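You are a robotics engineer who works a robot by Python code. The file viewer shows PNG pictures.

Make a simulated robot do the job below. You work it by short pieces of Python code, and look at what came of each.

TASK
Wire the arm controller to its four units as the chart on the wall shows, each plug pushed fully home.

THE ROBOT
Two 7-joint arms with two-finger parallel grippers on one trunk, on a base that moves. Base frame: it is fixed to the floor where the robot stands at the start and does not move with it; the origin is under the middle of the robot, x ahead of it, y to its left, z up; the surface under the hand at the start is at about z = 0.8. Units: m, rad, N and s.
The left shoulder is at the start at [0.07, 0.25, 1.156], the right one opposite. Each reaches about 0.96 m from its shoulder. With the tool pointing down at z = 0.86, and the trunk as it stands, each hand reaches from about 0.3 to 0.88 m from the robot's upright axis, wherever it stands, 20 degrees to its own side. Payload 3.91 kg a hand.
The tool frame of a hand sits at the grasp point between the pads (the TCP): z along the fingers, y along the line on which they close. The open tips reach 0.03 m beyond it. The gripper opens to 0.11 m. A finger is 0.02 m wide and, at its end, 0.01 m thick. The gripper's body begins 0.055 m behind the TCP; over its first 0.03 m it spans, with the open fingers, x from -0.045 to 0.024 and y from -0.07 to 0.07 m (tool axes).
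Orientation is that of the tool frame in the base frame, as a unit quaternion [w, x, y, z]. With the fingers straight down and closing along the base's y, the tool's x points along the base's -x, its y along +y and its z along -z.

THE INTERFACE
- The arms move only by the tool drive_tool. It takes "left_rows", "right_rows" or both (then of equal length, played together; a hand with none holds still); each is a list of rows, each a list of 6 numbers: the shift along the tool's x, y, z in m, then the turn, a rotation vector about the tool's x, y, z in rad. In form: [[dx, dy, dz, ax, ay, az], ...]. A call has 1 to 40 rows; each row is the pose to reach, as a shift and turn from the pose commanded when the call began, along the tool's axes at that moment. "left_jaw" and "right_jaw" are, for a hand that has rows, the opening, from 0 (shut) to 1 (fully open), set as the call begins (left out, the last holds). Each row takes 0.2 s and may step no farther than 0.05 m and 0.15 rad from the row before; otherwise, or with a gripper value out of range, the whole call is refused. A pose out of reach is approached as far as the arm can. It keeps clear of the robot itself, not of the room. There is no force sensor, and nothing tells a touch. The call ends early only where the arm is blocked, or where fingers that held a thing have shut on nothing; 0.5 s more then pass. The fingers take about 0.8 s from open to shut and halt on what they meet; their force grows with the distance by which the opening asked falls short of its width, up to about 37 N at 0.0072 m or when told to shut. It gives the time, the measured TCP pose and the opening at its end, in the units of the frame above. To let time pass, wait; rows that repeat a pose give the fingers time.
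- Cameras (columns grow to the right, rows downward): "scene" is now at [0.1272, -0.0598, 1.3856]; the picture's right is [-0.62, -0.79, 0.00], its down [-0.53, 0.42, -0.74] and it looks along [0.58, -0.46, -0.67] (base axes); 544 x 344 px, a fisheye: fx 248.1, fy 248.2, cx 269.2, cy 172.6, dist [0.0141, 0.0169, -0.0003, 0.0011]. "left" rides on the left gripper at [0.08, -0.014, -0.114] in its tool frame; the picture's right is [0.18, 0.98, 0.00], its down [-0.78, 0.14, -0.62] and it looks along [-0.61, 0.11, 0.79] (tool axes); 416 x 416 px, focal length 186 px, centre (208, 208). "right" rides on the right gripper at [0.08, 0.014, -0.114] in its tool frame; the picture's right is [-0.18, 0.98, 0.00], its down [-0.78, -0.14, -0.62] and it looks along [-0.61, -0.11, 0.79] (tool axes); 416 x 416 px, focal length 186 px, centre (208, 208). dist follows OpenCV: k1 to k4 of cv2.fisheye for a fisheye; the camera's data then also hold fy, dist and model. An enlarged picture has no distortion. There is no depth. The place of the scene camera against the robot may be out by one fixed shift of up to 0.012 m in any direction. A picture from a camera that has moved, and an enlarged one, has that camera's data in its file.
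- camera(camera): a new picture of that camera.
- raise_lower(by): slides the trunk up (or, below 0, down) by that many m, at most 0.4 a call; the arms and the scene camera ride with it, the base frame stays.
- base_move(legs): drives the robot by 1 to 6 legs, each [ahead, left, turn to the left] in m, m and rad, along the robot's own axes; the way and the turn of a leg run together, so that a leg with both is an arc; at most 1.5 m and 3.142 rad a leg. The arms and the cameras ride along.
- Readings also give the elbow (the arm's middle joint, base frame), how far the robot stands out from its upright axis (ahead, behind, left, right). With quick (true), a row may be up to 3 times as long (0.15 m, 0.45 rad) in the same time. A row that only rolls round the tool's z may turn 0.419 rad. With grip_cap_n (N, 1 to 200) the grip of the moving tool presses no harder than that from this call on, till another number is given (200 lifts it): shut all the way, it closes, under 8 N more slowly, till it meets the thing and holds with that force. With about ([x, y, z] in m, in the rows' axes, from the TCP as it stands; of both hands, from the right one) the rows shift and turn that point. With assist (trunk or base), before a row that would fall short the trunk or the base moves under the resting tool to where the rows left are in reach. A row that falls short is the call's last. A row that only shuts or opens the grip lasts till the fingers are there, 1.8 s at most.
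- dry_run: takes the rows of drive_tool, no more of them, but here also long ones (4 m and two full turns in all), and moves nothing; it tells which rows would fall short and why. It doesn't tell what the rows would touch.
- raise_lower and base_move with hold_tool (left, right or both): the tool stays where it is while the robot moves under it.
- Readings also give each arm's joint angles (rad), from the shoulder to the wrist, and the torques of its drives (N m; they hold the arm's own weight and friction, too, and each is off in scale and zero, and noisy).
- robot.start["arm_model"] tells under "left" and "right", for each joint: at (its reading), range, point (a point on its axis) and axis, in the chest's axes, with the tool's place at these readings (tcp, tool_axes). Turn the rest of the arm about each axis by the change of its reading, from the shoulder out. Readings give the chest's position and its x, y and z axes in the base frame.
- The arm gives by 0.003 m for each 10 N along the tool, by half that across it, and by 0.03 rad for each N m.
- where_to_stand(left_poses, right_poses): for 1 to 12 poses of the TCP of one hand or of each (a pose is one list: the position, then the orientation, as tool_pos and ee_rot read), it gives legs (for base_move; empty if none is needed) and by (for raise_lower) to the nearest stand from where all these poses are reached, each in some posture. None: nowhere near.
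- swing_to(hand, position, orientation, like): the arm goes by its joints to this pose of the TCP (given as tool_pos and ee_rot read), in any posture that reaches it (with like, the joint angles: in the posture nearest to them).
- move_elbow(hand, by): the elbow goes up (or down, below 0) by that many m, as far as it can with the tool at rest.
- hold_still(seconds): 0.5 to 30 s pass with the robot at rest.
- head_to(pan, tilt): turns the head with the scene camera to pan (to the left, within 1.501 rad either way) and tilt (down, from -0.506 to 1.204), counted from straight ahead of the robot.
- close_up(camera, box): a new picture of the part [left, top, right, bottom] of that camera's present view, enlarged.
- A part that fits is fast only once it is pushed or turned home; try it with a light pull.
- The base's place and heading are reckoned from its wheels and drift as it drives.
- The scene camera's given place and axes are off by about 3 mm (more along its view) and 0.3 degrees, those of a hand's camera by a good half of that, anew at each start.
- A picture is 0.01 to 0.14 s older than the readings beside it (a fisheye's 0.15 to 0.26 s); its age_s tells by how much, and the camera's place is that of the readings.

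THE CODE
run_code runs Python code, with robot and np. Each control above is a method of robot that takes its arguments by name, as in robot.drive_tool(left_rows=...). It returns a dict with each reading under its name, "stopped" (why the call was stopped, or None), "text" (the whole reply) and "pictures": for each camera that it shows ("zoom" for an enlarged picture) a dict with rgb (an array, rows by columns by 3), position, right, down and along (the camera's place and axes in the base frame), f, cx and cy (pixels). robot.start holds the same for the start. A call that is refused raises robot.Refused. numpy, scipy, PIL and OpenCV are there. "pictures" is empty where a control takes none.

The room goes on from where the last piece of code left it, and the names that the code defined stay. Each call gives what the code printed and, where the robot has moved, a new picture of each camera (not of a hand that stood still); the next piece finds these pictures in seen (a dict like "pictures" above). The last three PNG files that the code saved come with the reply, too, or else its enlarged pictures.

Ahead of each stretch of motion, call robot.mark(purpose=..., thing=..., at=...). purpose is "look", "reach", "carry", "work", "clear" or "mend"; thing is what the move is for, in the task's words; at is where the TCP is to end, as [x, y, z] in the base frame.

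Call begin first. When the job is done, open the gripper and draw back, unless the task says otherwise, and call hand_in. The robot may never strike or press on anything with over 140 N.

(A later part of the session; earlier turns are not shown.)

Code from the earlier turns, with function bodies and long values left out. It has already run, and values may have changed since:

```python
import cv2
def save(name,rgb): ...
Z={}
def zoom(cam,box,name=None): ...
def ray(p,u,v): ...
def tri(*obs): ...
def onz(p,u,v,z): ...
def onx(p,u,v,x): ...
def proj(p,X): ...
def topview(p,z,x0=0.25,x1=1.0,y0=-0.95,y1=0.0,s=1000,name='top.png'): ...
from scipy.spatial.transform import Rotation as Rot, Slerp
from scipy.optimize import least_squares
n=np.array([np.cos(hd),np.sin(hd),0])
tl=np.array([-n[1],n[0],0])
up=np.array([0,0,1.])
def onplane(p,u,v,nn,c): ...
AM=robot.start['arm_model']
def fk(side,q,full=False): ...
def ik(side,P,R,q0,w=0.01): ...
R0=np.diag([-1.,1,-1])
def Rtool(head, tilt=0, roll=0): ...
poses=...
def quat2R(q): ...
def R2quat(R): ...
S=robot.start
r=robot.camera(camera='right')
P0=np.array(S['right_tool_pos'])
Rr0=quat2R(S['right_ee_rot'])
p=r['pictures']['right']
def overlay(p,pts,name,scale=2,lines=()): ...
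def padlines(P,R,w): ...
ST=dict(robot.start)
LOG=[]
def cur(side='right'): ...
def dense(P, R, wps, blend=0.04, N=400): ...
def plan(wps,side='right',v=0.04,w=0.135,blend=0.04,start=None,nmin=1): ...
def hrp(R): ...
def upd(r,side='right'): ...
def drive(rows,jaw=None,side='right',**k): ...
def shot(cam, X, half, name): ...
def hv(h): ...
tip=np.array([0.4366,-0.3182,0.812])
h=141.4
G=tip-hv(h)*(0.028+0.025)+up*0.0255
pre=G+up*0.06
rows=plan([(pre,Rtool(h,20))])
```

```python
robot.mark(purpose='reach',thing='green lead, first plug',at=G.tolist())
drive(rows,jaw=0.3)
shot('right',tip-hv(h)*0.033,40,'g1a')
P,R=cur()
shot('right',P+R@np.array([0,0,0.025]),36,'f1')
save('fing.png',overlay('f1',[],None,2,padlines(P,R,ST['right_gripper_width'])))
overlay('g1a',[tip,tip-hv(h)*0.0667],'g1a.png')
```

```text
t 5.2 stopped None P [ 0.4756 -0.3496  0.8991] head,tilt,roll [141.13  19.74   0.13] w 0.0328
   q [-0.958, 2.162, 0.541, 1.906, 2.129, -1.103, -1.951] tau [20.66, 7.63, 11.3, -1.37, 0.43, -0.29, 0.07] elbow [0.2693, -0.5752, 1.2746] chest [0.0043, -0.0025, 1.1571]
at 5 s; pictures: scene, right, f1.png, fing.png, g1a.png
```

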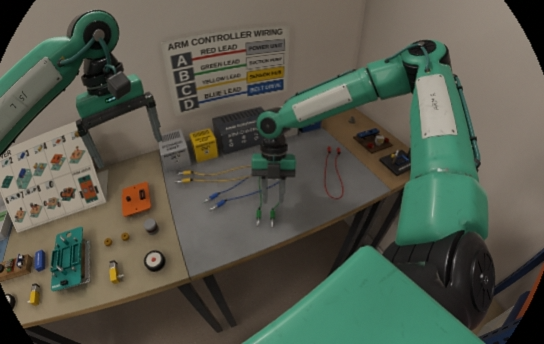

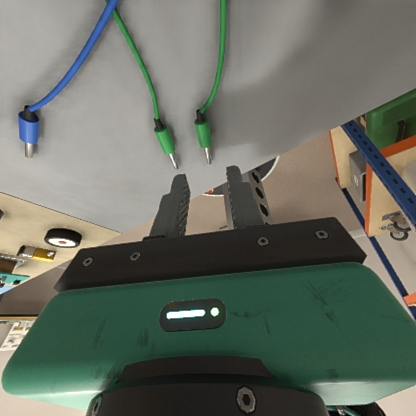

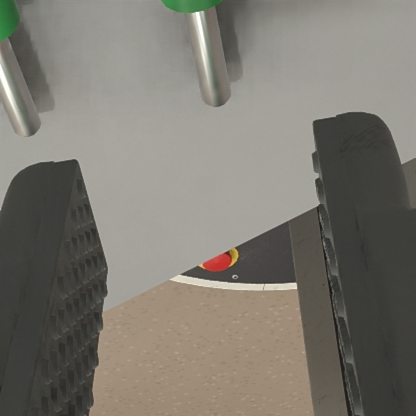

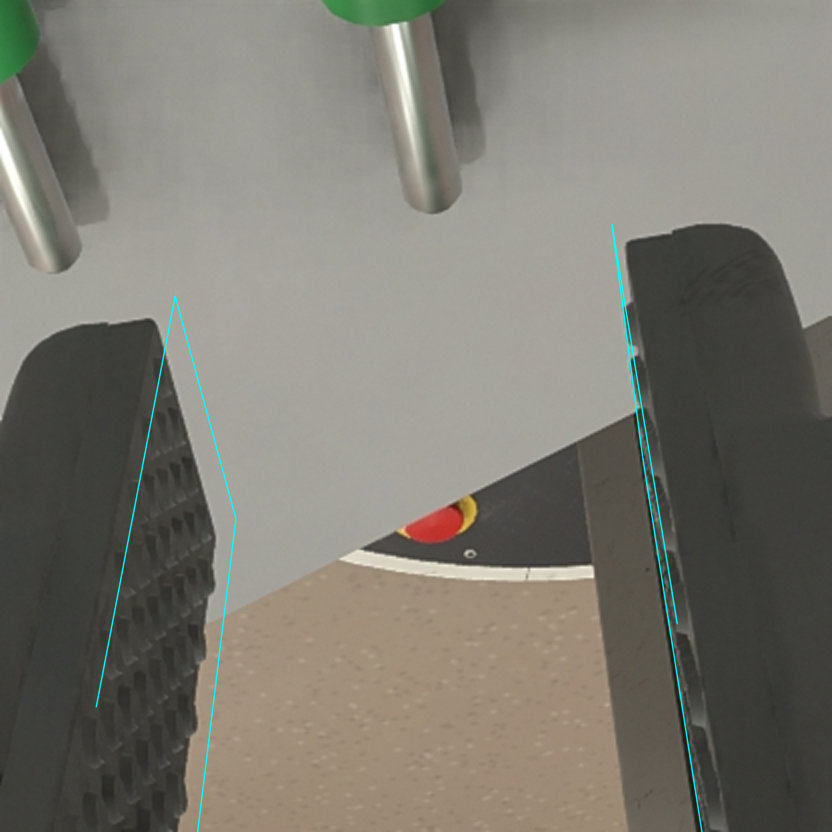

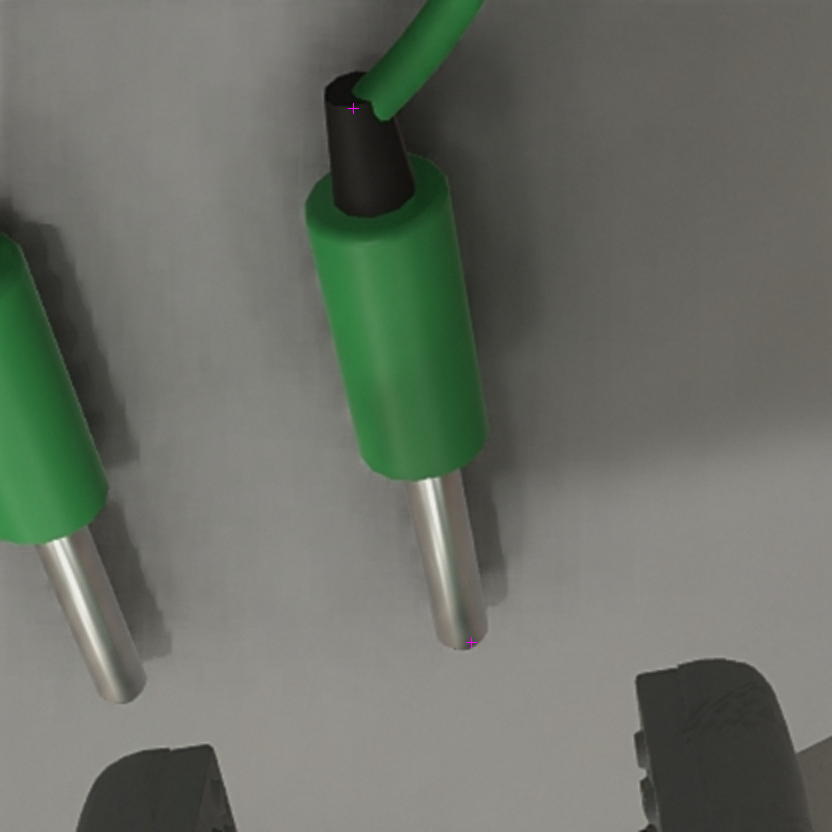

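```python
def fcal(x):
    res=[]
    for k,w,s,uv in [('f0L',.1098,-1,(279,64)),('f0R',.1098,1,(72.5,65)),('f1',.0328,-1,(77.5,159.5)),('f1',.0328,1,(313,121))]:
        res+=list(proj(k,Z[k]['P']+Z[k]['R']@np.array([x[0],x[1]+s*(w/2+x[3]),x[2]]))-uv)
    for k,w,s,uv in [('f0L',.1098,-1,(326,170)),('f0R',.1098,1,(67,192.5)),('f1',.0328,-1,(107.5,270))]:
        res+=list(proj(k,Z[k]['P']+Z[k]['R']@np.array([x[4],x[1]+s*(w/2+x[3]),x[2]]))-uv)
    return res
s=least_squares(fcal,[.01,0,.03,.001,-.01]);print(s.x*1000,s.fun.round(1))
c=tip-hv(h)*0.033
shot('left',c,35,'g1l');shot('scene',c,25,'g1s')
save('two.png',np.hstack([cv2.resize(overlay(k,[],None,2),(832,832)) for k in('g1l','g1s')]))
print(tri(('g1a',230.5,319),('r2',164,48)),tri(('g1a',230.5,319),('l1',167.5,27)),tri(('g1a',177,47),('r2',82,160)),tri(('g1a',177,47),('l1',131,105)))
```

```text
[10.4222 -0.2523 26.576   0.9818 -8.9595] [-0.1  3.4 -0.1  1.2 -1.1 -2.1 -0.9 -2.1  2.1  4.3  0.6 -1.4 -0.4 -3.4]
(array([ 0.4374, -0.318 ,  0.811 ]), array([0.0006, 0.0006])) (array([ 0.4374, -0.3182,  0.8121]), array([0.0006, 0.0006])) (array([ 0.4886, -0.3594,  0.8097]), array([0.0005, 0.0005])) (array([ 0.4895, -0.3605,  0.8113]), array([0.0003, 0.0003]))
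at 5 s; pictures: g1l.png, g1s.png, two.png
```

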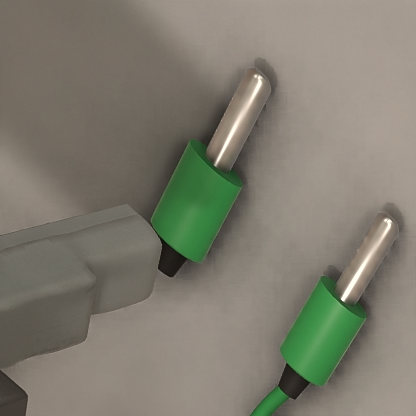

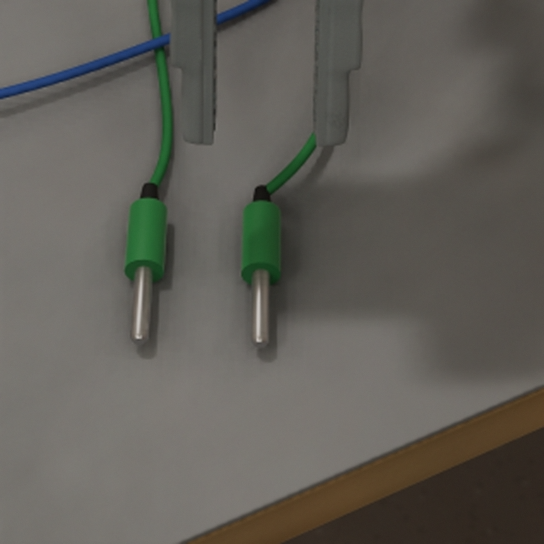

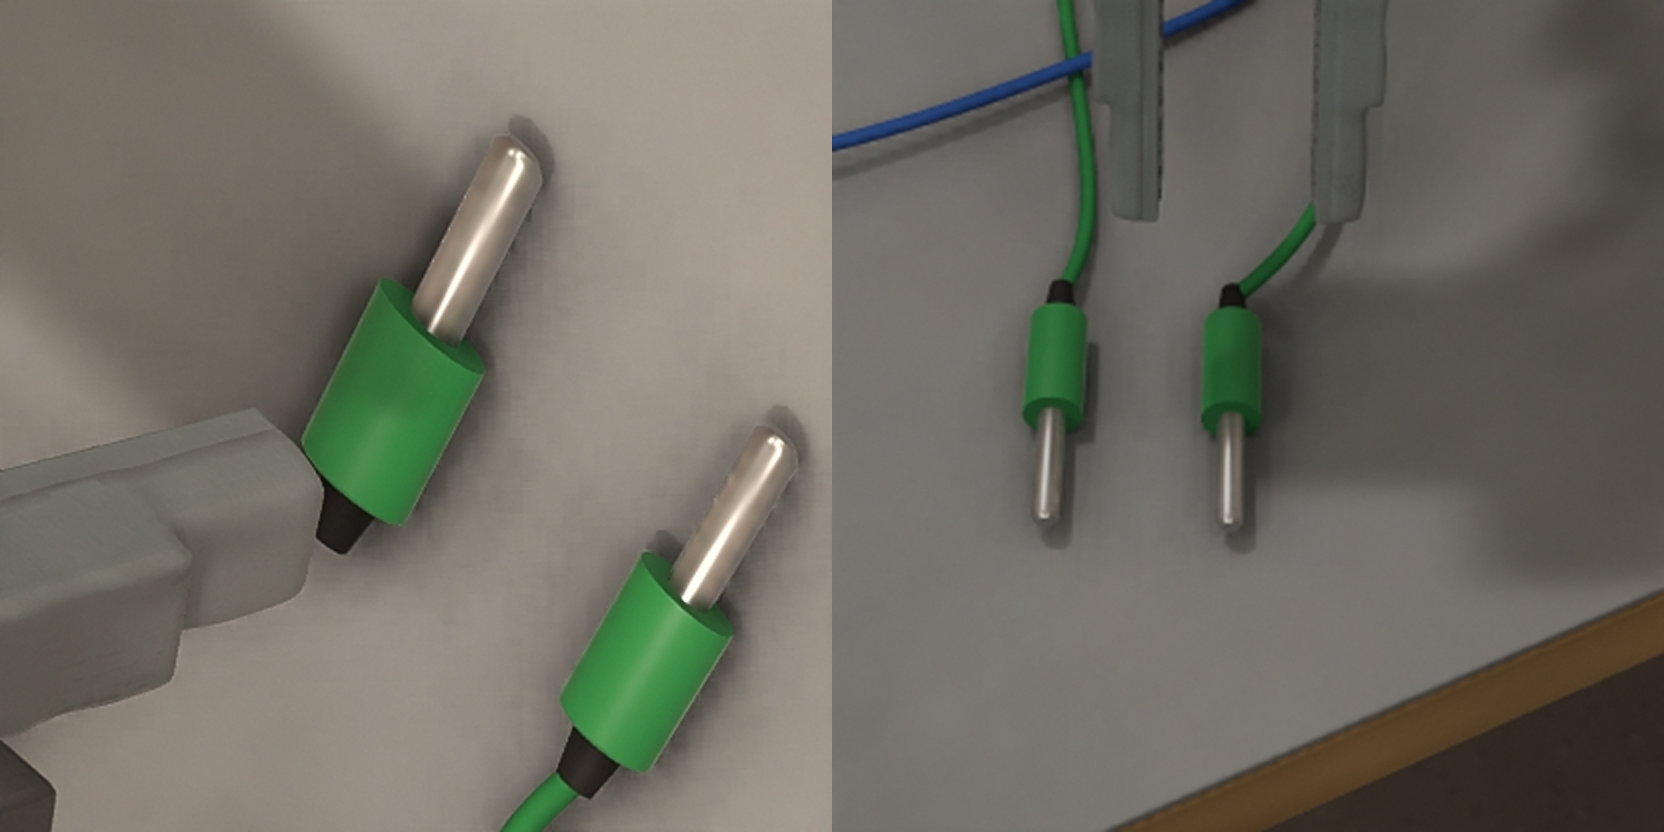

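```python
def camR(p): return np.array([p['right'],p['down'],p['along']]).T
for k in('f0L','f1','g1a'):
    p=Z[k];print(k,p['R'].T@(p['position']-p['P'])*1000,Rot.from_matrix(p['R'].T@camR(p)).as_euler('xyz',degrees=True),p['f'],p['cx'],p['cy'])
P,R=cur()
for o in [(('g1l',128.5,204),('f1',107.5,270)),(('g1l',151,222),('f1',77.5,159.5)),(('g1s',214,143),('f1',77.5,159.5))]:
    x,e=tri(*o);print(R.T@(x-P)*1000,e,x)
from scipy.spatial import ConvexHull
from scipy.ndimage import map_coordinates, gaussian_filter
DIM=dict(rb=0.007,Lb=0.03,rp=0.003,Lp=0.029)
def frame(a):
    a=a/np.linalg.norm(a);e1=np.cross(up,a);e1/=np.linalg.norm(e1);return a,e1,np.cross(a,e1)
TH=np.linspace(0,2*np.pi,49)
def circ(c,a,r):
    a,e1,e2=frame(a);return c+r*(np.outer(np.cos(TH),e1)+np.outer(np.sin(TH),e2))
def axis(h,pt): return hv(h)*np.cos(np.radians(pt))+up*np.sin(np.radians(pt))
def bodypts(F,a,D=None):
    D=D or DIM;return np.vstack([circ(F,a,D['rb']),circ(F-a*(D['Lb']-.001),a,D['rb']),circ(F-a*D['Lb'],a,D['rb']-.001)])
def pinpts(F,a,D=None):
    D=D or DIM;return np.vstack([circ(F,a,D['rp']),circ(F+a*(D['Lp']-.002),a,D['rp']),circ(F+a*D['Lp'],a,D['rp']*.5)])
def hull(p,X):
    uv=proj(p,X);H=ConvexHull(uv);return uv[H.vertices],H.equations,X[H.vertices]
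def sdist(eq,uv): return (uv@eq[:,:2].T+eq[:,2]).max(1)
def plugoutline(p,F,a,D=None):
    out=[]
    for X in(bodypts(F,a,D),pinpts(F,a,D)):
        v=hull(p,X)[2];out.append(np.vstack([v,v[:1]]))
    return out
def chroma(rgb,col):
    r,g,b=[rgb[...,i].astype(float) for i in range(3)]
    return dict(green=g-(r+b)/2,blue=b-(r+g)/2,red=r-(g+b)/2,yellow=(r+g)/2-b)[col]
def resample(poly,step):
    q=np.vstack([poly,poly[:1]]);s=np.r_[0,np.cumsum(np.linalg.norm(np.diff(q,axis=0),axis=1))]
    u=np.arange(0,s[-1],step);pt=np.c_[np.interp(u,s,q[:,0]),np.interp(u,s,q[:,1])]
    t=np.roll(pt,-1,0)-np.roll(pt,1,0);t/=np.linalg.norm(t,axis=1)[:,None];nn=np.c_[t[:,1],-t[:,0]]
    if ((pt-pt.mean(0))*nn).sum()<0: nn=-nn
    return pt,nn
def edges(p,F,a,col,rng,D=None,occ=None):
    if isinstance(p,str): p=Z[p]
    D=D or DIM
    C=gaussian_filter(chroma(p['rgb'],col),.7);Y=gaussian_filter(p['rgb'].astype(float).mean(2),.7);H,W=Y.shape
    hb,eb,_=hull(p,bodypts(F,a,D));hp,ep,_=hull(p,pinpts(F,a,D))
    _,et,_=hull(p,np.vstack([circ(F-a*D['Lb'],a,.0048),circ(F-a*(D['Lb']+.012),a,.0045)]))
    out=[]
    for part,(poly,img,rg) in enumerate([(hb,C,rng),(hp,Y,min(rng,3))]):
        pt,nn=resample(poly,2.)
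        ok=(sdist(ep,pt)>2)&(sdist(et,pt)>2) if part==0 else sdist(eb,pt)>4
        if part==0 and (p['position']-F)@a<0: ok=sdist(et,pt)>2
        for e in (occ or []): ok&=sdist(e,pt)>2
        ok&=(pt>rg+1).all(1)&(pt[:,0]<W-rg-1)&(pt[:,1]<H-rg-1)
        pt,nn=pt[ok],nn[ok];ts=np.arange(-rg,rg+.01,.25)
        if len(pt)==0: out.append(np.zeros((0,2)));continue
        q=pt[:,None]+nn[:,None]*ts[None,:,None]
        f=lambda q:map_coordinates(img,[q[...,1]-.5,q[...,0]-.5],order=3,mode='nearest')
        g=f(q-.5*nn[:,None])-f(q+.5*nn[:,None])
        if part: g=abs(g)
        j=g.argmax(1);good=(g.max(1)>(4 if part==0 else 2.5))&(j>0)&(j<len(ts)-1)
        out.append(q[np.arange(len(q)),j][good])
    return out
def fitplug(views,F,h,col,pt=0,free='xyzhp',dims=False,occ=None,prior=None,rngs=(10,6,3,2)):
    x=np.r_[np.array(F)*1000,h,pt,[DIM[k]*1000 for k in DIM]];m=np.array([c in free for c in 'xyzhp']+[dims]*4)
    def un(y):
        z=x.copy();z[m]=y;return z[:3]/1000,axis(z[3],z[4]),dict(zip(DIM,z[5:]/1000))
    for rng in rngs:
        F,a,D=un(x[m]);E={k:edges(k,F,a,col,rng,D,(occ or {}).get(k)) for k in views}
        def f(y):
            F,a,D=un(y);res=[]
            for k in views:
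                res.append(sdist(hull(k,bodypts(F,a,D))[1],E[k][0]))
                if rng<7: res.append(0.7*sdist(hull(k,pinpts(F,a,D))[1],E[k][1]))
            res.append((y-x[m])*0.05)
            if prior: res.append(prior(F,a))
            return np.concatenate(res)
        s=least_squares(f,x[m],loss='cauchy' if rng<7 else 'soft_l1',f_scale=.7);x[m]=s.x
    print('fit F',x[:3].round(2),'head',x[3].round(2),'pitch',x[4].round(2),x[5:].round(2) if dims else '','med res',np.median(abs(s.fun)).round(2),'n',[(len(e[0]),len(e[1])) for e in E.values()])
    return x[:3]/1000,x[3],x[4],dict(zip(DIM,x[5:]/1000))
def show(views,F,a,name='fit.png',D=None,extra=(),sz=700):
    save(name,np.hstack([cv2.resize(overlay(k,[],None,2,plugoutline(k,F,a,D)+list(extra)),(sz,sz),interpolation=cv2.INTER_AREA) for k in views]))
F0=np.array([0.4374,-0.318,0.811])-hv(141)*0.029
for vs in(['g1a','r2'],['g1a','g1l']):
    F,h_,pt,D=fitplug(vs,F0,141,'green',dims=True)
for k in ('g1a','g1l','r2','g1s'): fitplug([k],F,141,'green',free='xyh',dims=True)
show(['g1a','g1l'],F,axis(h_,pt),D=D)
```

```text
f0L [  79.6996   14.4874 -114.0122] [-38.097    0.0637 100.3971] 1103.2 671.5 225.8
f1 [  79.8204   14.4263 -115.407 ] [-38.1133  -0.0207 100.1282] 1072.6 208.0 358.2
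g1a [  79.8204   14.4263 -115.407 ] [-38.1133  -0.0207 100.1282] 965.3 223.6 551.2
[ -9.4477 -17.7269  26.3976] [0. 0.] [ 0.4728 -0.3247  0.8774]
[  2.4104 -18.2513  39.4556] [0.0026 0.0026] [ 0.4784 -0.3285  0.8611]
[  6.2375 -19.0476  34.4016] [0.0003 0.0003] [ 0.483  -0.3312  0.8646]
fit F [ 458.5  -335.05  808.52] head 140.4 pitch -0.54 [ 7.04 28.99  3.14 30.98] med res 0.22 n [(182, 83), (58, 59)]
fit F [ 459.97 -336.55  811.35] head 140.41 pitch 0.12 [ 6.9  28.51  3.15 29.88] med res 0.18 n [(182, 81), (112, 101)]
fit F [ 460.06 -336.62  811.35] head 140.43 pitch 0.0 [ 6.93 28.42  3.13 30.15] med res 0.04 n [(182, 82)]
fit F [ 459.72 -336.37  811.35] head 140.39 pitch 0.0 [ 6.86 28.11  3.16 29.5 ] med res 0.03 n [(115, 100)]
fit F [ 458.93 -337.28  811.35] head 141.19 pitch 0.0 [ 6.82 27.99  2.61 29.55] med res 0.16 n [(71, 63)]
fit F [ 461.51 -335.29  811.35] head 140.65 pitch 0.0 [ 6.72 28.11  2.54 29.87] med res 0.17 n [(84, 34)]
at 5 s; pictures: fit.png
```

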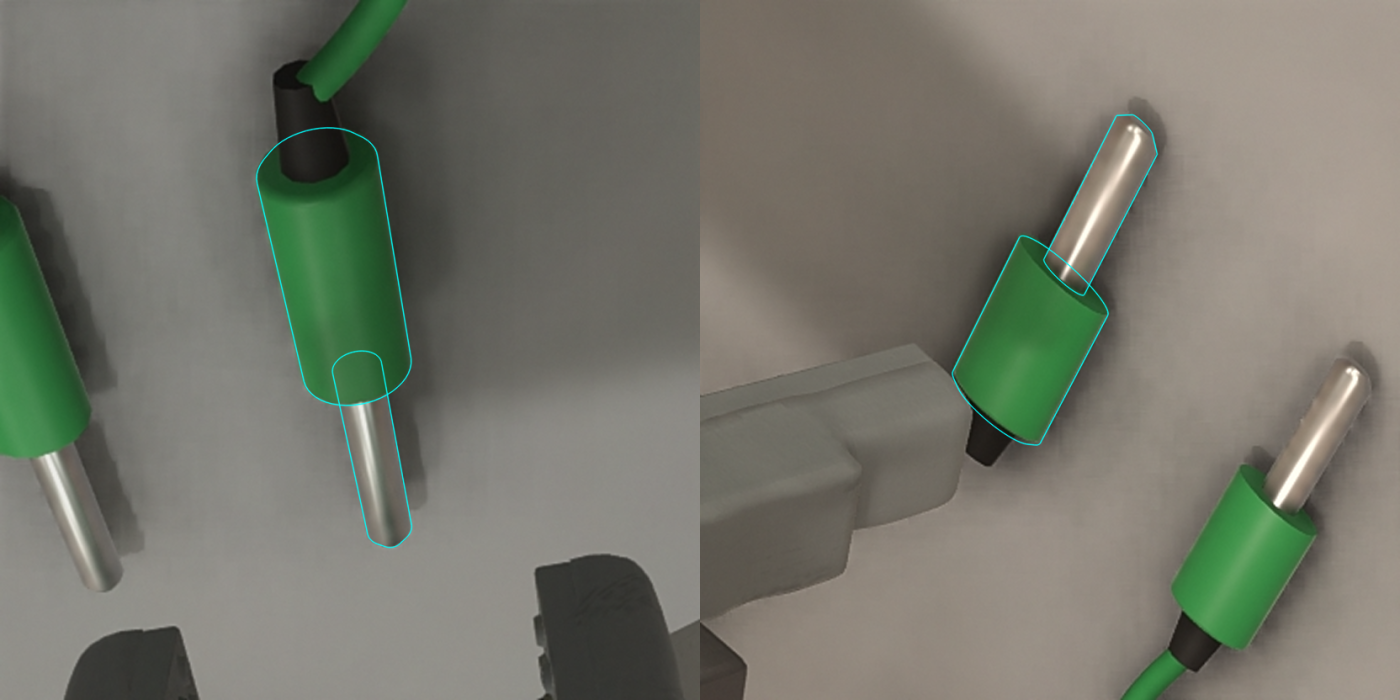

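```python
DIM.update(rb=0.00693,Lb=0.0284,rp=0.00313,Lp=0.030)
CT=np.array([0.0798,0.0141,-0.1143]);CR=Rot.from_euler('xyz',[-38.1,0,100.2],degrees=True).as_matrix()
def toolfromcam(p):
    R=Rot.from_matrix(camR(p)).as_matrix()@CR.T;return np.array(p['position'])-R@CT,R
for k in ('r1','r2','rred','f0L','f0R','f1','g1a'): Z[k]['Pr'],Z[k]['Rr']=Z[k]['P'],Z[k]['R'];Z[k]['P'],Z[k]['R']=toolfromcam(Z[k])
s=least_squares(fcal,[.01,0,.03,.001,-.01]);print(s.x*1000,s.fun.round(1))
print(Z['f0L']['P'],hrp(Z['f0L']['R']),Z['g1a']['P'],hrp(Z['g1a']['R']))
print(toolfromcam(seen['right'])[0],toolfromcam(robot.camera(camera='right')['pictures']['right'])[0])
def fkb(r,side='right'):
    p,R=fk(side,r[side+'_joint angles']);A=np.array(r['chest axes']).T
    return np.array(r['chest position'])+A@p,A@R
for r in (robot.start,ST): p,R=fkb(r);print('fk',p,hrp(R),r['right_tool_pos'],'left',r['left_tool_pos'],fkb(r,'left')[0],r['robot x, y, heading'],r['chest axes'])
print(robot.start['pictures']['left']['position'],Z['g1l']['position'],robot.start['pictures']['scene']['position'],Z['g1s']['position'])
print(camR(robot.start['pictures']['left']),camR(Z['g1l']))
print(camR(robot.start['pictures']['scene']),camR(Z['g1s']))
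```

```text
[10.9575 -0.4589 25.9851  0.7996 -8.4158] [-0.5  0.   0.1  0.5 -0.9  0.1 -0.6 -0.2  1.5  1.5  0.3 -1.7  0.3 -0.3]
[ 0.4219 -0.5022  1.1229] [-0.0827 -0.1065  0.1775] [ 0.4756 -0.3501  0.9002] [141.1891  19.7482   0.0818]
[ 0.4756 -0.3501  0.9002] [ 0.4756 -0.3501  0.9002]
fk [ 0.4183 -0.4998  1.1251] [-0.0004  0.124  -0.056 ] [0.4218, -0.5024, 1.1232] left [0.5447, -0.0585, 1.1686] [ 0.5403 -0.0556  1.1702] [-0.0028, 0.0001, 0.001] [[1.0, 0.0, -0.0033], [0.0, 1.0, 0.0019], [0.0033, -0.0019, 1.0]]
fk [ 0.4732 -0.3493  0.9022] [141.1556  19.5303   0.0186] [0.4756, -0.3496, 0.8991] left [0.5443, -0.0585, 1.1687] [ 0.5399 -0.0572  1.1713] [-0.0028, 0.0001, 0.001] [[1.0, 0.0, -0.0039], [0.0, 1.0, 0.0016], [0.0039, -0.0016, 1.0]]
[ 0.4639 -0.0723  1.2803] [ 0.4637 -0.0724  1.2805] [ 0.1272 -0.0598  1.3856] [ 0.1281 -0.0593  1.3857]
[[-0.1778  0.7749  0.6067]
 [ 0.9841  0.14    0.1096]
 [ 0.      0.6165 -0.7873]] [[-0.1778  0.7755  0.6058]
 [ 0.9841  0.1394  0.1105]
 [ 0.0012  0.6158 -0.788 ]]
[[-0.6178 -0.5294  0.5814]
 [-0.7863  0.4155 -0.4572]
 [ 0.0005 -0.7397 -0.673 ]] [[-0.6178 -0.5299  0.581 ]
 [-0.7863  0.4152 -0.4575]
 [ 0.0012 -0.7395 -0.6732]]
at 5 s; pictures: none, as the robot has not moved
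```

```python
def cur(side='right'):
    if side=='left': return np.array(ST['left_tool_pos']),quat2R(ST['left_ee_rot'])
    return toolfromcam(robot.camera(camera='right')['pictures']['right'])
F,h,_,_=fitplug(['g1a'],[0.4595,-0.3362,0.8105],140.4,'green',free='xyh')
def graspP(F,h,tilt=20,clear=0.0022,roll=0):
    R=Rtool(h,tilt,roll);t=np.radians(tilt)
    back=0.026*np.sin(t)+0.0084*np.cos(t)+0.0047
    return F-hv(h)*back+up*(-0.007+clear+0.026*np.cos(t)+0.011*np.sin(t))+R[:,1]*0.00046,R
G,RG=graspP(F,h);print(G)
drive(plan([(G,RG)],v=0.025))
shot('right',F,45,'g1b')
shot('left',F,35,'g1lb');shot('scene',F,25,'g1sb')
print(Z['g1b']['P'])
show(['g1b','g1lb','g1sb'],F,hv(h))
```

```text
fit F [ 459.55 -336.12  810.5 ] head 140.45 pitch 0.0  med res 0.25 n [(180, 82)]
[ 0.4758 -0.3502  0.8339]
t 6.7 stopped None P [ 0.478  -0.349   0.8316] head,tilt,roll [140.56  19.78   0.09] w 0.0328
   q [-1.086, 2.239, 0.485, 1.852, 2.142, -0.941, -1.997] tau [21.94, 6.66, 10.65, -0.84, 0.45, -0.28, 0.01] elbow [0.3019, -0.558, 1.2614] chest [0.0046, -0.0029, 1.1546]
[ 0.478  -0.349   0.8316]
at 7 s; pictures: scene, right, g1b.png, g1lb.png, g1sb.png
```

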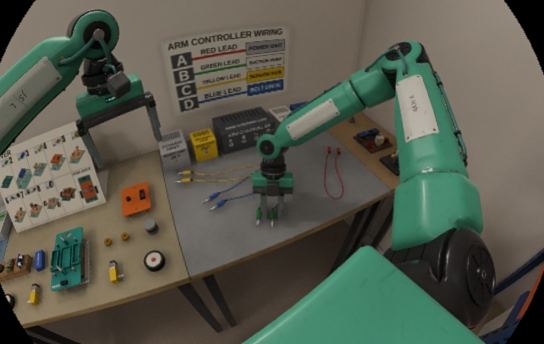

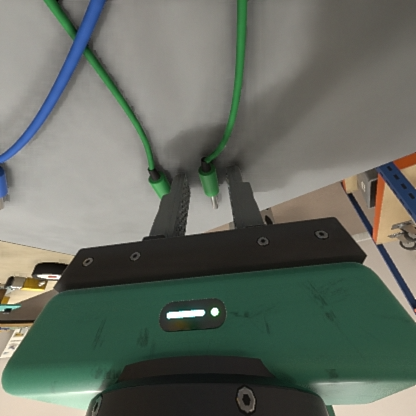

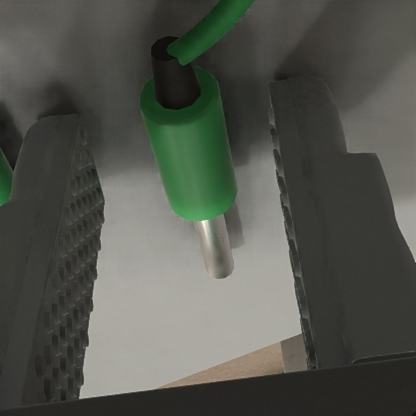

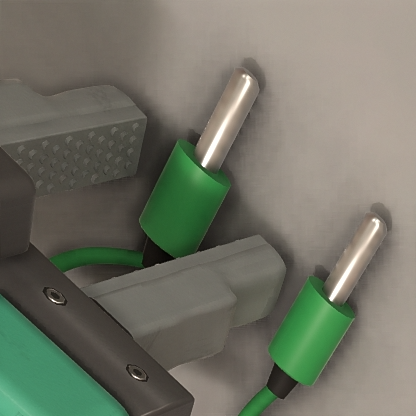

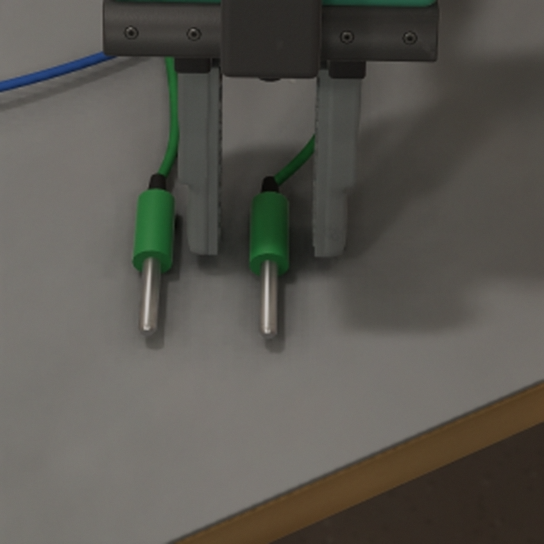

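```python
Fb,hb,pb,_=fitplug(['g1b'],F,h,'green',free='xyzh')
Fa,ha,pa,_=fitplug(['g1a'],F,h,'green',free='xyzh')
fitplug(['g1b'],F,h,'green',free='xyzhp');fitplug(['g1a'],F,h,'green',free='xyzhp')
fitplug(['g1a','g1b'],F,h,'green',free='xyzh',dims=True)
def intool(k,F,a):
    P,R=Z[k]['P'],Z[k]['R'];f=R.T@(F-P);b=R.T@a
    print('in tool F',(f*1000).round(2),'tip',((f+b*.03)*1000).round(2),'tilt',np.degrees(np.arctan2(b[2],-b[0])).round(2),'yaw',np.degrees(np.arcsin(b[1])).round(2));return f,b
intool('g1b',Fb,axis(hb,pb))
fitplug(['g1lb'],F,h,'green',free='xyh');fitplug(['g1l'],F,h,'green',free='xyh')
fitplug(['g1sb'],F,h,'green',free='xyh');fitplug(['g1s'],F,h,'green',free='xyh')
show(['g1b'],Fb,axis(hb,pb))
for r in LOG: p,R=fkb(r);print('fk',p-r['right_tool_pos'],r['left_tool_pos'],r['trunk travel left (down, up)'])
```

```text
fit F [ 461.72 -337.25  808.63] head 140.27 pitch 0.0  med res 0.19 n [(167, 62)]
fit F [ 460.16 -336.72  811.55] head 140.43 pitch 0.0  med res 0.02 n [(182, 84)]
fit F [ 461.79 -337.32  808.69] head 140.26 pitch -0.13  med res 0.19 n [(168, 61)]
fit F [ 460.1  -336.66  811.46] head 140.44 pitch 0.19  med res 0.01 n [(182, 83)]
fit F [ 460.68 -337.22  812.46] head 140.37 pitch 0.0 [ 6.88 28.26  3.11 29.95] med res 0.16 n [(182, 83), (64, 31)]
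in tool F [-11.1    1.2   28.43] tip [-39.33   1.05  38.59] tilt 19.78 yaw -0.3
fit F [ 459.89 -336.59  810.5 ] head 140.48 pitch 0.0  med res 0.25 n [(107, 104)]
fit F [ 459.76 -336.89  810.5 ] head 140.39 pitch 0.0  med res 0.24 n [(117, 101)]
fit F [ 461.96 -335.31  810.5 ] head 140.16 pitch 0.0  med res 0.49 n [(86, 42)]
fit F [ 462.3  -335.78  810.5 ] head 139.96 pitch 0.0  med res 0.48 n [(86, 46)]
fk [-0.0024  0.0003  0.0031] [0.5443, -0.0585, 1.1687] [-0.591, 0.349]
fk [-0.0031  0.0008  0.0014] [0.5444, -0.0583, 1.1684] [-0.591, 0.349]
at 7 s; pictures: fit.png
```

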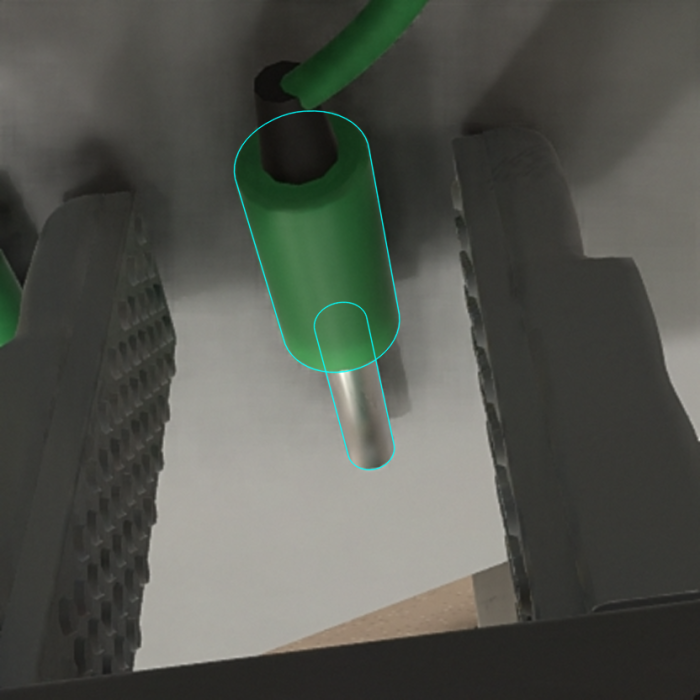

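```python
P,R=cur()
d=R.T@(-hv(h)*0.0012)+np.array([0,0.0016,0])
drive([[*d.tolist(),0,0,0]]*3,jaw=0)
def inhand(name,col,f0=(-.0122,-.0005,.029),tilt=20,showit=True):
    P,R=cur();F=P+R@np.array(f0);a=R@np.array([-np.cos(np.radians(tilt)),0,np.sin(np.radians(tilt))])
    shot('right',F,35,name)
    occ=[hull(name,np.array([P+R@np.array([x,-.00046+s*y,z]) for x in(-.0086,.0111) for y in(ST['right_gripper_width']/2-.0003,.02) for z in(-.04,.0262)]))[1] for s in(-1,1)]
    F,h,pt,_=fitplug([name],F,np.degrees(np.arctan2(a[1],a[0])),col,pt=np.degrees(np.arcsin(a[2])),occ={name:occ},rngs=(16,10,6,3,2))
    if showit: show([name],F,axis(h,pt),name+'.png',sz=832)
    return intool(name,F,axis(h,pt))
fT,aT=inhand('g1c','green')
```

```text
t 7.4 stopped None P [ 0.4781 -0.3514  0.8321] head,tilt,roll [140.59  20.     0.26] w 0.0126
   q [-1.087, 2.234, 0.485, 1.847, 2.143, -0.946, -2.005] tau [21.17, 5.92, 10.81, -2.21, 0.34, -0.23, 0.03] elbow [0.3026, -0.5578, 1.2578] chest [0.0045, -0.003, 1.1545]
fit F [ 462.49 -338.1   809.91] head 140.81 pitch -0.1  med res 0.21 n [(57, 31)]
in tool F [-11.64  -0.45  27.86] tip [-39.82  -0.34  38.17] tilt 20.1 yaw 0.21
at 7 s; pictures: scene, right, g1c.png
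```

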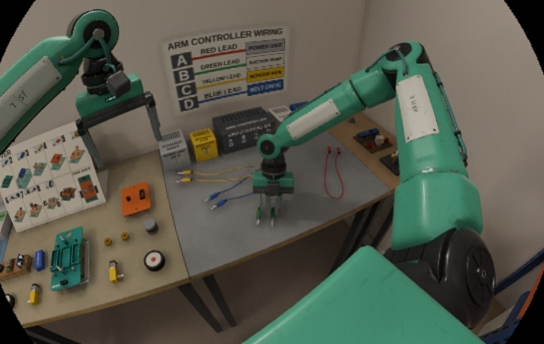

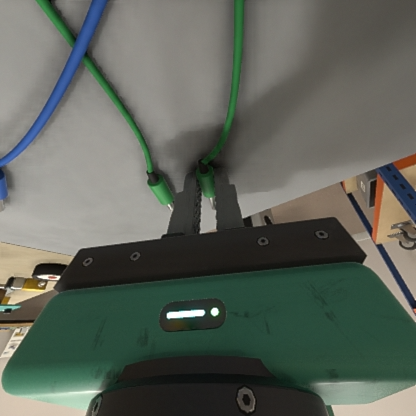

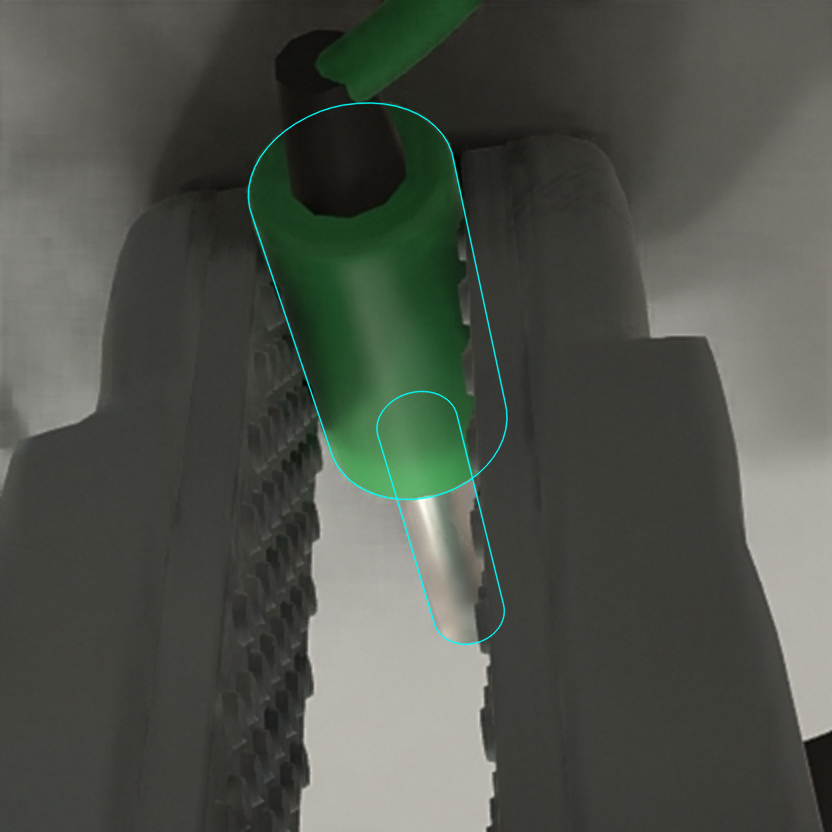

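```python
RING=dict(ro=0.0085,ri=0.0035)
def ringedges(p,c,nn,r,rng,sign,occ=None,thr=4):
    if isinstance(p,str): p=Z[p]
    Y=gaussian_filter(p['rgb'].astype(float).mean(2),.6);H,W=Y.shape
    pt,no=resample(proj(p,circ(c,nn,r))[:-1],1.5)
    ok=(pt>rng+1).all(1)&(pt[:,0]<W-rng-1)&(pt[:,1]<H-rng-1)
    for e in (occ or []): ok&=sdist(e,pt)>3
    pt,no=pt[ok],no[ok];ts=np.arange(-rng,rng+.01,.1)
    if len(pt)==0: return pt
    q=pt[:,None]+no[:,None]*ts[None,:,None]
    f=lambda q:map_coordinates(Y,[q[...,1]-.5,q[...,0]-.5],order=3,mode='nearest')
    g=sign*(f(q-.5*no[:,None])-f(q+.5*no[:,None]))
    j=g.argmax(1);good=(g.max(1)>thr)&(j>0)&(j<len(ts)-1)
    return q[np.arange(len(q)),j][good]
shot('left',[0.80,-0.43,0.846],35,'lAB');shot('left',[0.845,-0.205,0.846],35,'lP')
save('two.png',np.hstack([overlay(k,[],None,2) for k in('lAB','lP')]))
print(tri(('f0L',262,406),('s3',357,271)))
print(onplane('f0L',262,406,n,0.872),onplane('s3',357,271,n,0.872))
```

```text
(array([ 0.7362, -0.7806,  0.832 ]), array([0.0014, 0.0014]))
[ 0.7231 -0.772   0.8436] [ 0.7246 -0.7653  0.8445]
at 7 s; pictures: lAB.png, lP.png, two.png
```

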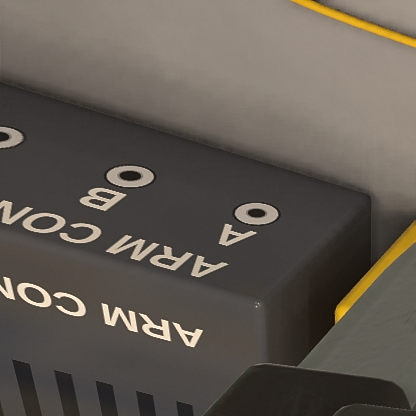

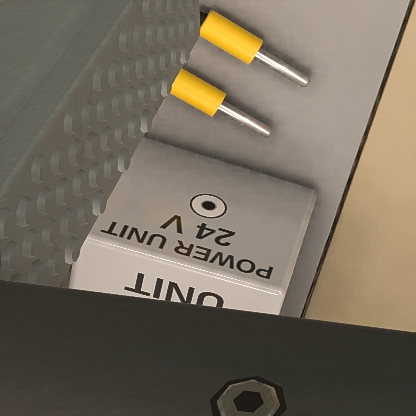

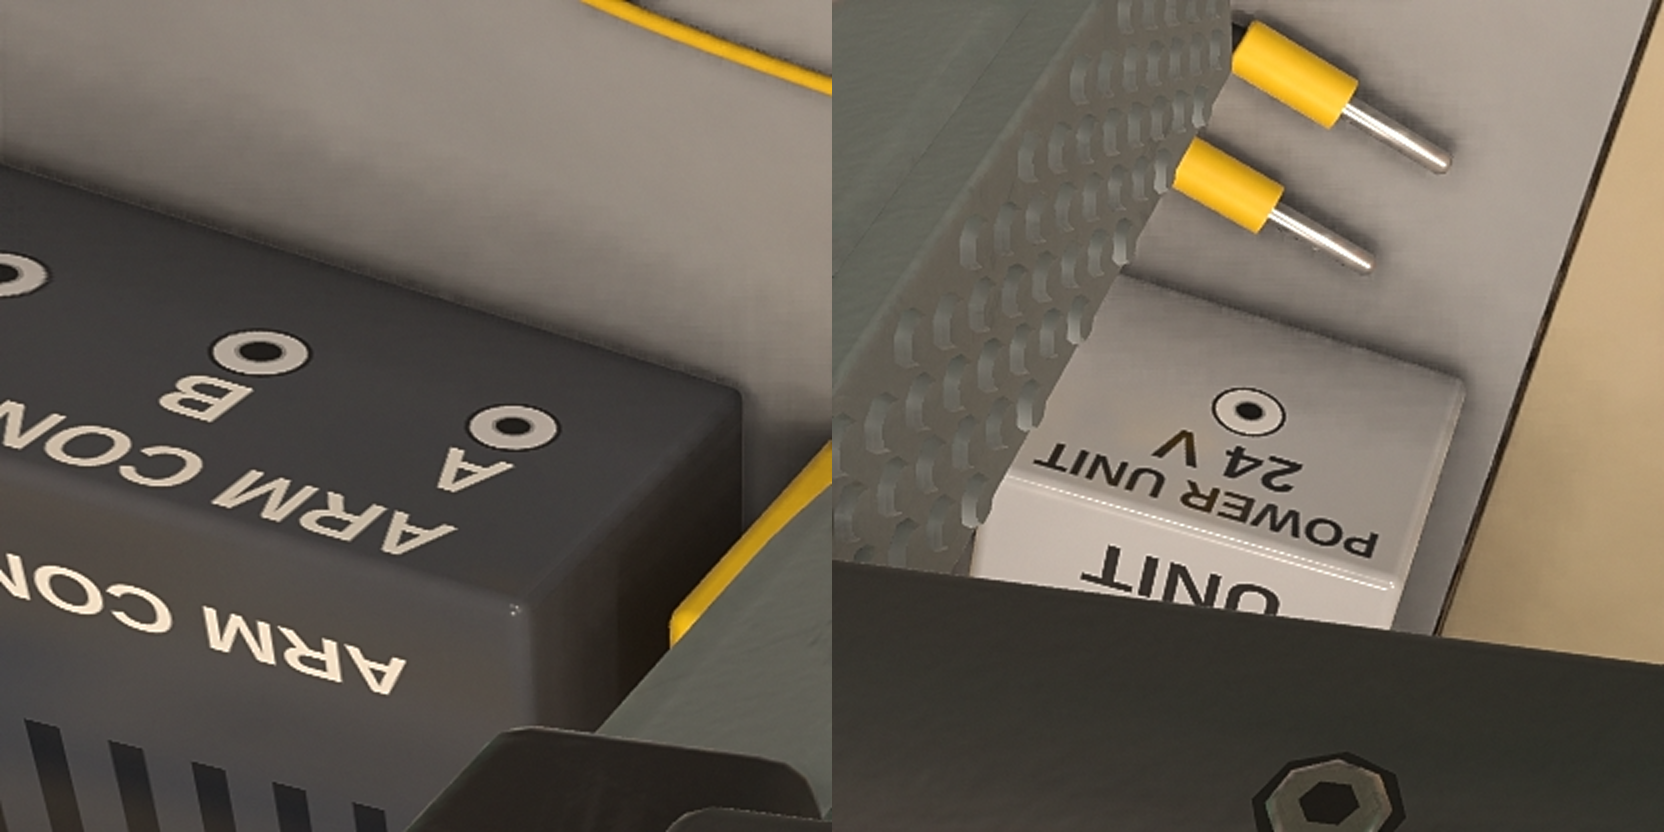

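```python
def ringres(p,c,nn,r,E):
    if isinstance(p,str): p=Z[p]
    if len(E)==0: return np.zeros(0)
    d=np.array(p['along'])+np.outer((E[:,0]-p['cx'])/p['f'],p['right'])+np.outer((E[:,1]-p['cy'])/p['f'],p['down'])
    t=((c-p['position'])@nn)/(d@nn);X=p['position']+d*t[:,None]
    return (np.linalg.norm(X-c,axis=1)-r)*p['f']/t
def fitring(k,c,mode='xyz',occ=None,nn=None,rngs=(5,3,1.5,1.2),quiet=False):
    nn=n if nn is None else nn;t_=np.cross(up,nn)
    x=np.array([c@nn,c@t_,c[2],RING['ro'],RING['ri']])*1000
    m=np.array(dict(xyz=[1,1,1,0,0],plane=[0,1,1,0,0],size=[0,1,1,1,1])[mode],bool)
    def un(y):
        z=x.copy();z[m]=y;z/=1000;return z[0]*nn+z[1]*t_+z[2]*up,z[3],z[4]
    for rng in rngs:
        c,ro,ri=un(x[m]);Eo=ringedges(k,c,nn,ro,rng,1,occ);Ei=ringedges(k,c,nn,ri,rng,-1,occ)
        def f(y):
            c,ro,ri=un(y);return np.r_[ringres(k,c,nn,ro,Eo),ringres(k,c,nn,ri,Ei),(y-x[m])*.01]
        s=least_squares(f,x[m],loss='soft_l1' if rng>2 else 'cauchy',f_scale=.3);x[m]=s.x
    if not quiet: print('ring',k,'n,t,z',x[:3].round(2),'r',x[3:].round(3),'res',np.median(abs(s.fun)).round(3),len(Eo),len(Ei))
    return un(x[m])[0]
SK={}
for nm,o in [('A',('lAB',256.5,213)),('B',('lAB',130,175.5)),('P',('lP',208,205.5)),('P',('s1',189,320)),('S',('s1',412,260)),('A',('s2',160,371)),('B',('s2',256,346)),('C',('s2',348,321)),('D',('s2',438,297)),('U',('s3',184,317)),('T',('s3',357,271)),('Tr',('f0L',262,406))]:
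    print(nm,end=' ');SK[nm]=fitring(o[0],onplane(*o,n,0.871),'size')
def toolfor(tip,h,fT,aT,pitch=0,roll=0):
    # tool pose that puts the pin's tip at tip, the pin along heading h
    tilt=np.degrees(np.arctan2(aT[2],-aT[0]));yaw=np.degrees(np.arcsin(aT[1]))
    R=Rtool(h-yaw,tilt+pitch,roll);return tip-R@(fT+aT*0.03),R
Pe,Re=toolfor(SK['U']-n*0.032+tl*0.003+up*0.003,-12.4,fT,aT)
P,R=cur()
wps=[(P+np.array([0.0,-0.02,0.09]),Rtool(135,20)),(np.array([0.56,-0.57,0.93]),Rtool(25,20)),(Pe,Re)]
rows=plan(wps,blend=0.08);print(len(rows),Pe)
print(robot.dry_run(right_rows=rows)['text'])
print(robot.dry_run(right_rows=plan(wps+[(Pe+n*0.07,Re)],blend=0.08))['text'])
```

```text
A ring lAB n,t,z [ 871.   -229.73  842.24] r [8.016 3.128] res 0.136 71 27
B ring lAB n,t,z [ 871.   -281.42  842.39] r [8.034 3.552] res 0.122 75 33
P ring lP n,t,z [871.   -19.22 841.71] r [8.021 3.272] res 0.112 58 24
P ring s1 n,t,z [871.   -18.56 845.36] r [7.872 3.304] res 0.102 63 27
S ring s1 n,t,z [ 871.   -132.19  845.26] r [7.869 3.765] res 0.123 58 28
A ring s2 n,t,z [ 871.   -227.83  845.48] r [7.889 3.307] res 0.103 60 25
B ring s2 n,t,z [ 871.   -279.19  845.46] r [7.929 3.77 ] res 0.102 59 28
C ring s2 n,t,z [ 871.   -330.48  845.42] r [7.937 3.798] res 0.093 58 28
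D ring s2 n,t,z [ 871.   -381.7   845.35] r [7.918 3.741] res 0.12 56 27
U ring s3 n,t,z [ 871.   -477.76  845.1 ] r [7.752 3.732] res 0.154 52 25
T ring s3 n,t,z [ 871.   -591.07  845.09] r [7.874 3.742] res 0.128 50 24
Tr ring f0L n,t,z [ 871.   -597.87  844.79] r [8.053 3.73 ] res 0.173 41 28
23 [ 0.6683 -0.6325  0.8703]
every row is in reach
right hand would fall short: row 23, 24 (row 23: joint 1, 5 at its end (1 is at the shoulder); short by 0.015 m and 0.0 rad; another posture of the arm reaches the last pose; with assist the robot looks for a place from which the rows are in reach)
at 7 s; pictures: scene
```

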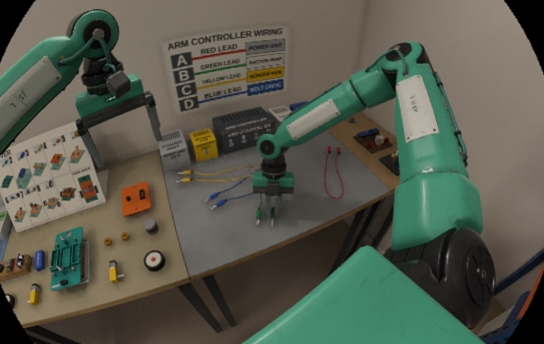

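```python
cb=np.array([0.0045,-0.003,1.156])
qn=np.array(ST['right_joint angles'])
def ikb(P,R,q0,w=0.01): return ik('right',np.array(P)-cb,R,np.array(q0,float),w)
def sim(qa,qb):
    for s in np.linspace(0,1,7):
        p,R,pts=fk('right',qa+(qb-qa)*s,True);print('   ',(p+cb).round(3),hrp(R).round(0),(pts[3]+cb).round(2))
ql,e=ikb(P+[0,-0.02,0.09],Rtool(135,20),qn);print(ql,e)
qw,e=ikb([0.49,-0.50,0.93],Rtool(50,20),ql);print(qw,e)
Pm=Pe-n*0.03+up*0.05
for like in([0.75,0.83,-0.26,1.2,0.79,-1.37,0.02],[0.9,1.05,-0.7,1.3,1.3,-1.3,0.1],[1.3,1.1,-1.3,1.3,1.6,-1.3,0.1]):
    qe,e=ikb(Pm,Re,like);print('end',qe.round(2),e)
    sim(ql,qe);print();sim(qw,qe)
```

```text
[-0.862   2.1419  0.4591  1.8823  2.1967 -1.1157 -1.9378] 1.3626417284770695e-05
[-0.4269  2.2415 -0.2661  1.8898  2.5918 -0.535  -1.1224] 9.872668309738098e-05
end [ 0.63  0.95 -0.19  1.36  0.89 -1.58  0.15] 2.1201176535133817e-05
    [ 0.478 -0.371  0.922] [135.  20.  -0.] [ 0.25 -0.58  1.29]
    [ 0.505 -0.487  0.964] [108.   9.  -2.] [ 0.17 -0.62  1.27]
    [ 0.507 -0.585  0.982] [81.  5. -8.] [ 0.11 -0.64  1.22]
    [ 0.506 -0.651  0.972] [ 53.   9. -11.] [ 0.09 -0.65  1.15]
    [ 0.523 -0.68   0.944] [ 28.  14. -10.] [ 0.1  -0.64  1.07]
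    [ 0.569 -0.67   0.919] [ 6. 18. -5.] [ 0.15 -0.62  1.01]
    [ 0.639 -0.626  0.92 ] [-13.  20.  -0.] [ 0.23 -0.57  0.98]

    [ 0.49 -0.5   0.93] [50. 20.  0.] [ 0.19 -0.57  1.37]
    [ 0.5   -0.544  0.95 ] [45. 22. -1.] [ 0.13 -0.61  1.32]
    [ 0.51  -0.587  0.954] [38. 23. -2.] [ 0.1  -0.64  1.25]
    [ 0.528 -0.624  0.946] [28. 23. -3.] [ 0.09 -0.65  1.17]
    [ 0.555 -0.646  0.932] [15. 23. -2.] [ 0.11 -0.64  1.09]
    [ 0.593 -0.648  0.92 ] [ 2. 22. -1.] [ 0.16 -0.62  1.02]
    [ 0.639 -0.626  0.92 ] [-13.  20.  -0.] [ 0.23 -0.57  0.98]
end [ 0.86  1.18 -0.73  1.36  1.19 -1.35  0.29] 2.0969300499089017e-05
    [ 0.478 -0.371  0.922] [135.  20.  -0.] [ 0.25 -0.58  1.29]
    [ 0.499 -0.49   0.958] [105.   9.  -0.] [ 0.18 -0.62  1.29]
    [ 0.497 -0.585  0.971] [76.  7. -5.] [ 0.12 -0.64  1.25]
    [ 0.496 -0.646  0.956] [49. 10. -7.] [ 0.09 -0.65  1.19]
    [ 0.517 -0.67   0.928] [25. 14. -5.] [ 0.1  -0.65  1.13]
    [ 0.566 -0.66   0.909] [ 5. 17. -2.] [ 0.14 -0.64  1.08]
    [ 0.639 -0.626  0.92 ] [-13.  20.   0.] [ 0.21 -0.62  1.06]

    [ 0.49 -0.5   0.93] [50. 20.  0.] [ 0.19 -0.57  1.37]
    [ 0.489 -0.562  0.95 ] [40. 22. -0.] [ 0.13 -0.61  1.33]
    [ 0.489 -0.611  0.948] [29. 23.  1.] [ 0.09 -0.63  1.27]
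    [ 0.5   -0.643  0.931] [19. 22.  2.] [ 0.08 -0.65  1.21]
    [ 0.53  -0.655  0.912] [ 8. 21.  3.] [ 0.1  -0.65  1.14]
    [ 0.577 -0.649  0.904] [-2. 20.  2.] [ 0.14 -0.64  1.09]
    [ 0.639 -0.626  0.92 ] [-13.  20.   0.] [ 0.21 -0.62  1.06]
end [ 1.27  1.26 -1.33  1.36  1.38 -1.18  0.34] 3.6486518710741775e-05
    [ 0.478 -0.371  0.922] [135.  20.  -0.] [ 0.25 -0.58  1.29]
    [ 0.492 -0.502  0.958] [102.   9.  -0.] [ 0.17 -0.61  1.3 ]
    [ 0.48  -0.599  0.963] [71.  8. -4.] [ 0.11 -0.64  1.26]
    [ 0.477 -0.653  0.937] [43. 12. -4.] [ 0.08 -0.65  1.2 ]
    [ 0.504 -0.665  0.903] [21. 15. -1.] [ 0.09 -0.65  1.15]
    [ 0.563 -0.65   0.89 ] [ 3. 16.  1.] [ 0.14 -0.64  1.12]
    [ 0.639 -0.626  0.92 ] [-13.  20.   0.] [ 0.21 -0.63  1.12]

    [ 0.49 -0.5   0.93] [50. 20.  0.] [ 0.19 -0.57  1.37]
    [ 0.477 -0.583  0.951] [35. 22. -0.] [ 0.11 -0.6   1.34]
    [ 0.464 -0.638  0.94 ] [22. 23.  2.] [ 0.07 -0.63  1.28]
    [ 0.471 -0.663  0.911] [11. 23.  6.] [ 0.06 -0.65  1.22]
    [ 0.507 -0.662  0.885] [ 2. 21.  7.] [ 0.09 -0.65  1.16]
    [ 0.566 -0.647  0.883] [-5. 19.  6.] [ 0.14 -0.64  1.12]
    [ 0.639 -0.626  0.92 ] [-13.  20.   0.] [ 0.21 -0.63  1.12]
at 7 s; pictures: none, as the robot has not moved
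```

```python
robot.mark(purpose='carry',thing='green lead, first plug, to the suction pump',at=Pe.tolist())
drive(plan([(P+np.array([0.005,-0.01,0.068]),Rtool(139,20))],v=0.035))
qe,e=ikb(Pm,Re,[0.8,0.95,-0.45,1.3,1.0,-1.4,0.1]);print(qe)
upd(robot.swing_to(hand='right',position=Pm.tolist(),orientation=R2quat(Re),like=qe.tolist()))
fT,aT=inhand('g1d','green')
for k in 'CDUT': shot('right',SK[k],35,'a'+k)
save('rings.png',np.hstack([overlay('a'+k,[SK[k]],None,1) for k in 'TUDC']))
```

```text
t 8.7 stopped None P [ 0.4829 -0.3629  0.8998] head,tilt,roll [138.98  19.96  -0.32] w 0.0126
   q [-0.922, 2.176, 0.475, 1.873, 2.185, -1.079, -1.995] tau [20.59, 8.49, 11.36, -1.73, 0.45, -0.37, 0.08] elbow [0.2672, -0.5708, 1.2856] chest [0.0046, -0.0021, 1.1557]
[ 0.7011  1.0687 -0.4139  1.3649  1.0398 -1.4738  0.2253]
Traceback (most recent call last):
  File "code22", line 5, in <module>
    upd(robot.swing_to(hand='right',position=Pm.tolist(),orientation=R2quat(Re),like=qe.tolist()))
        ~~~~~~~~~~~~~~^^^^^^^^^^^^^^^^^^^^^^^^^^^^^^^^^^^^^^^^^^^^^^^^^^^^^^^^^^^^^^^^^^^^^^^^^^^
Refused: it found no way there; nothing moved
at 9 s; pictures: scene, right
```

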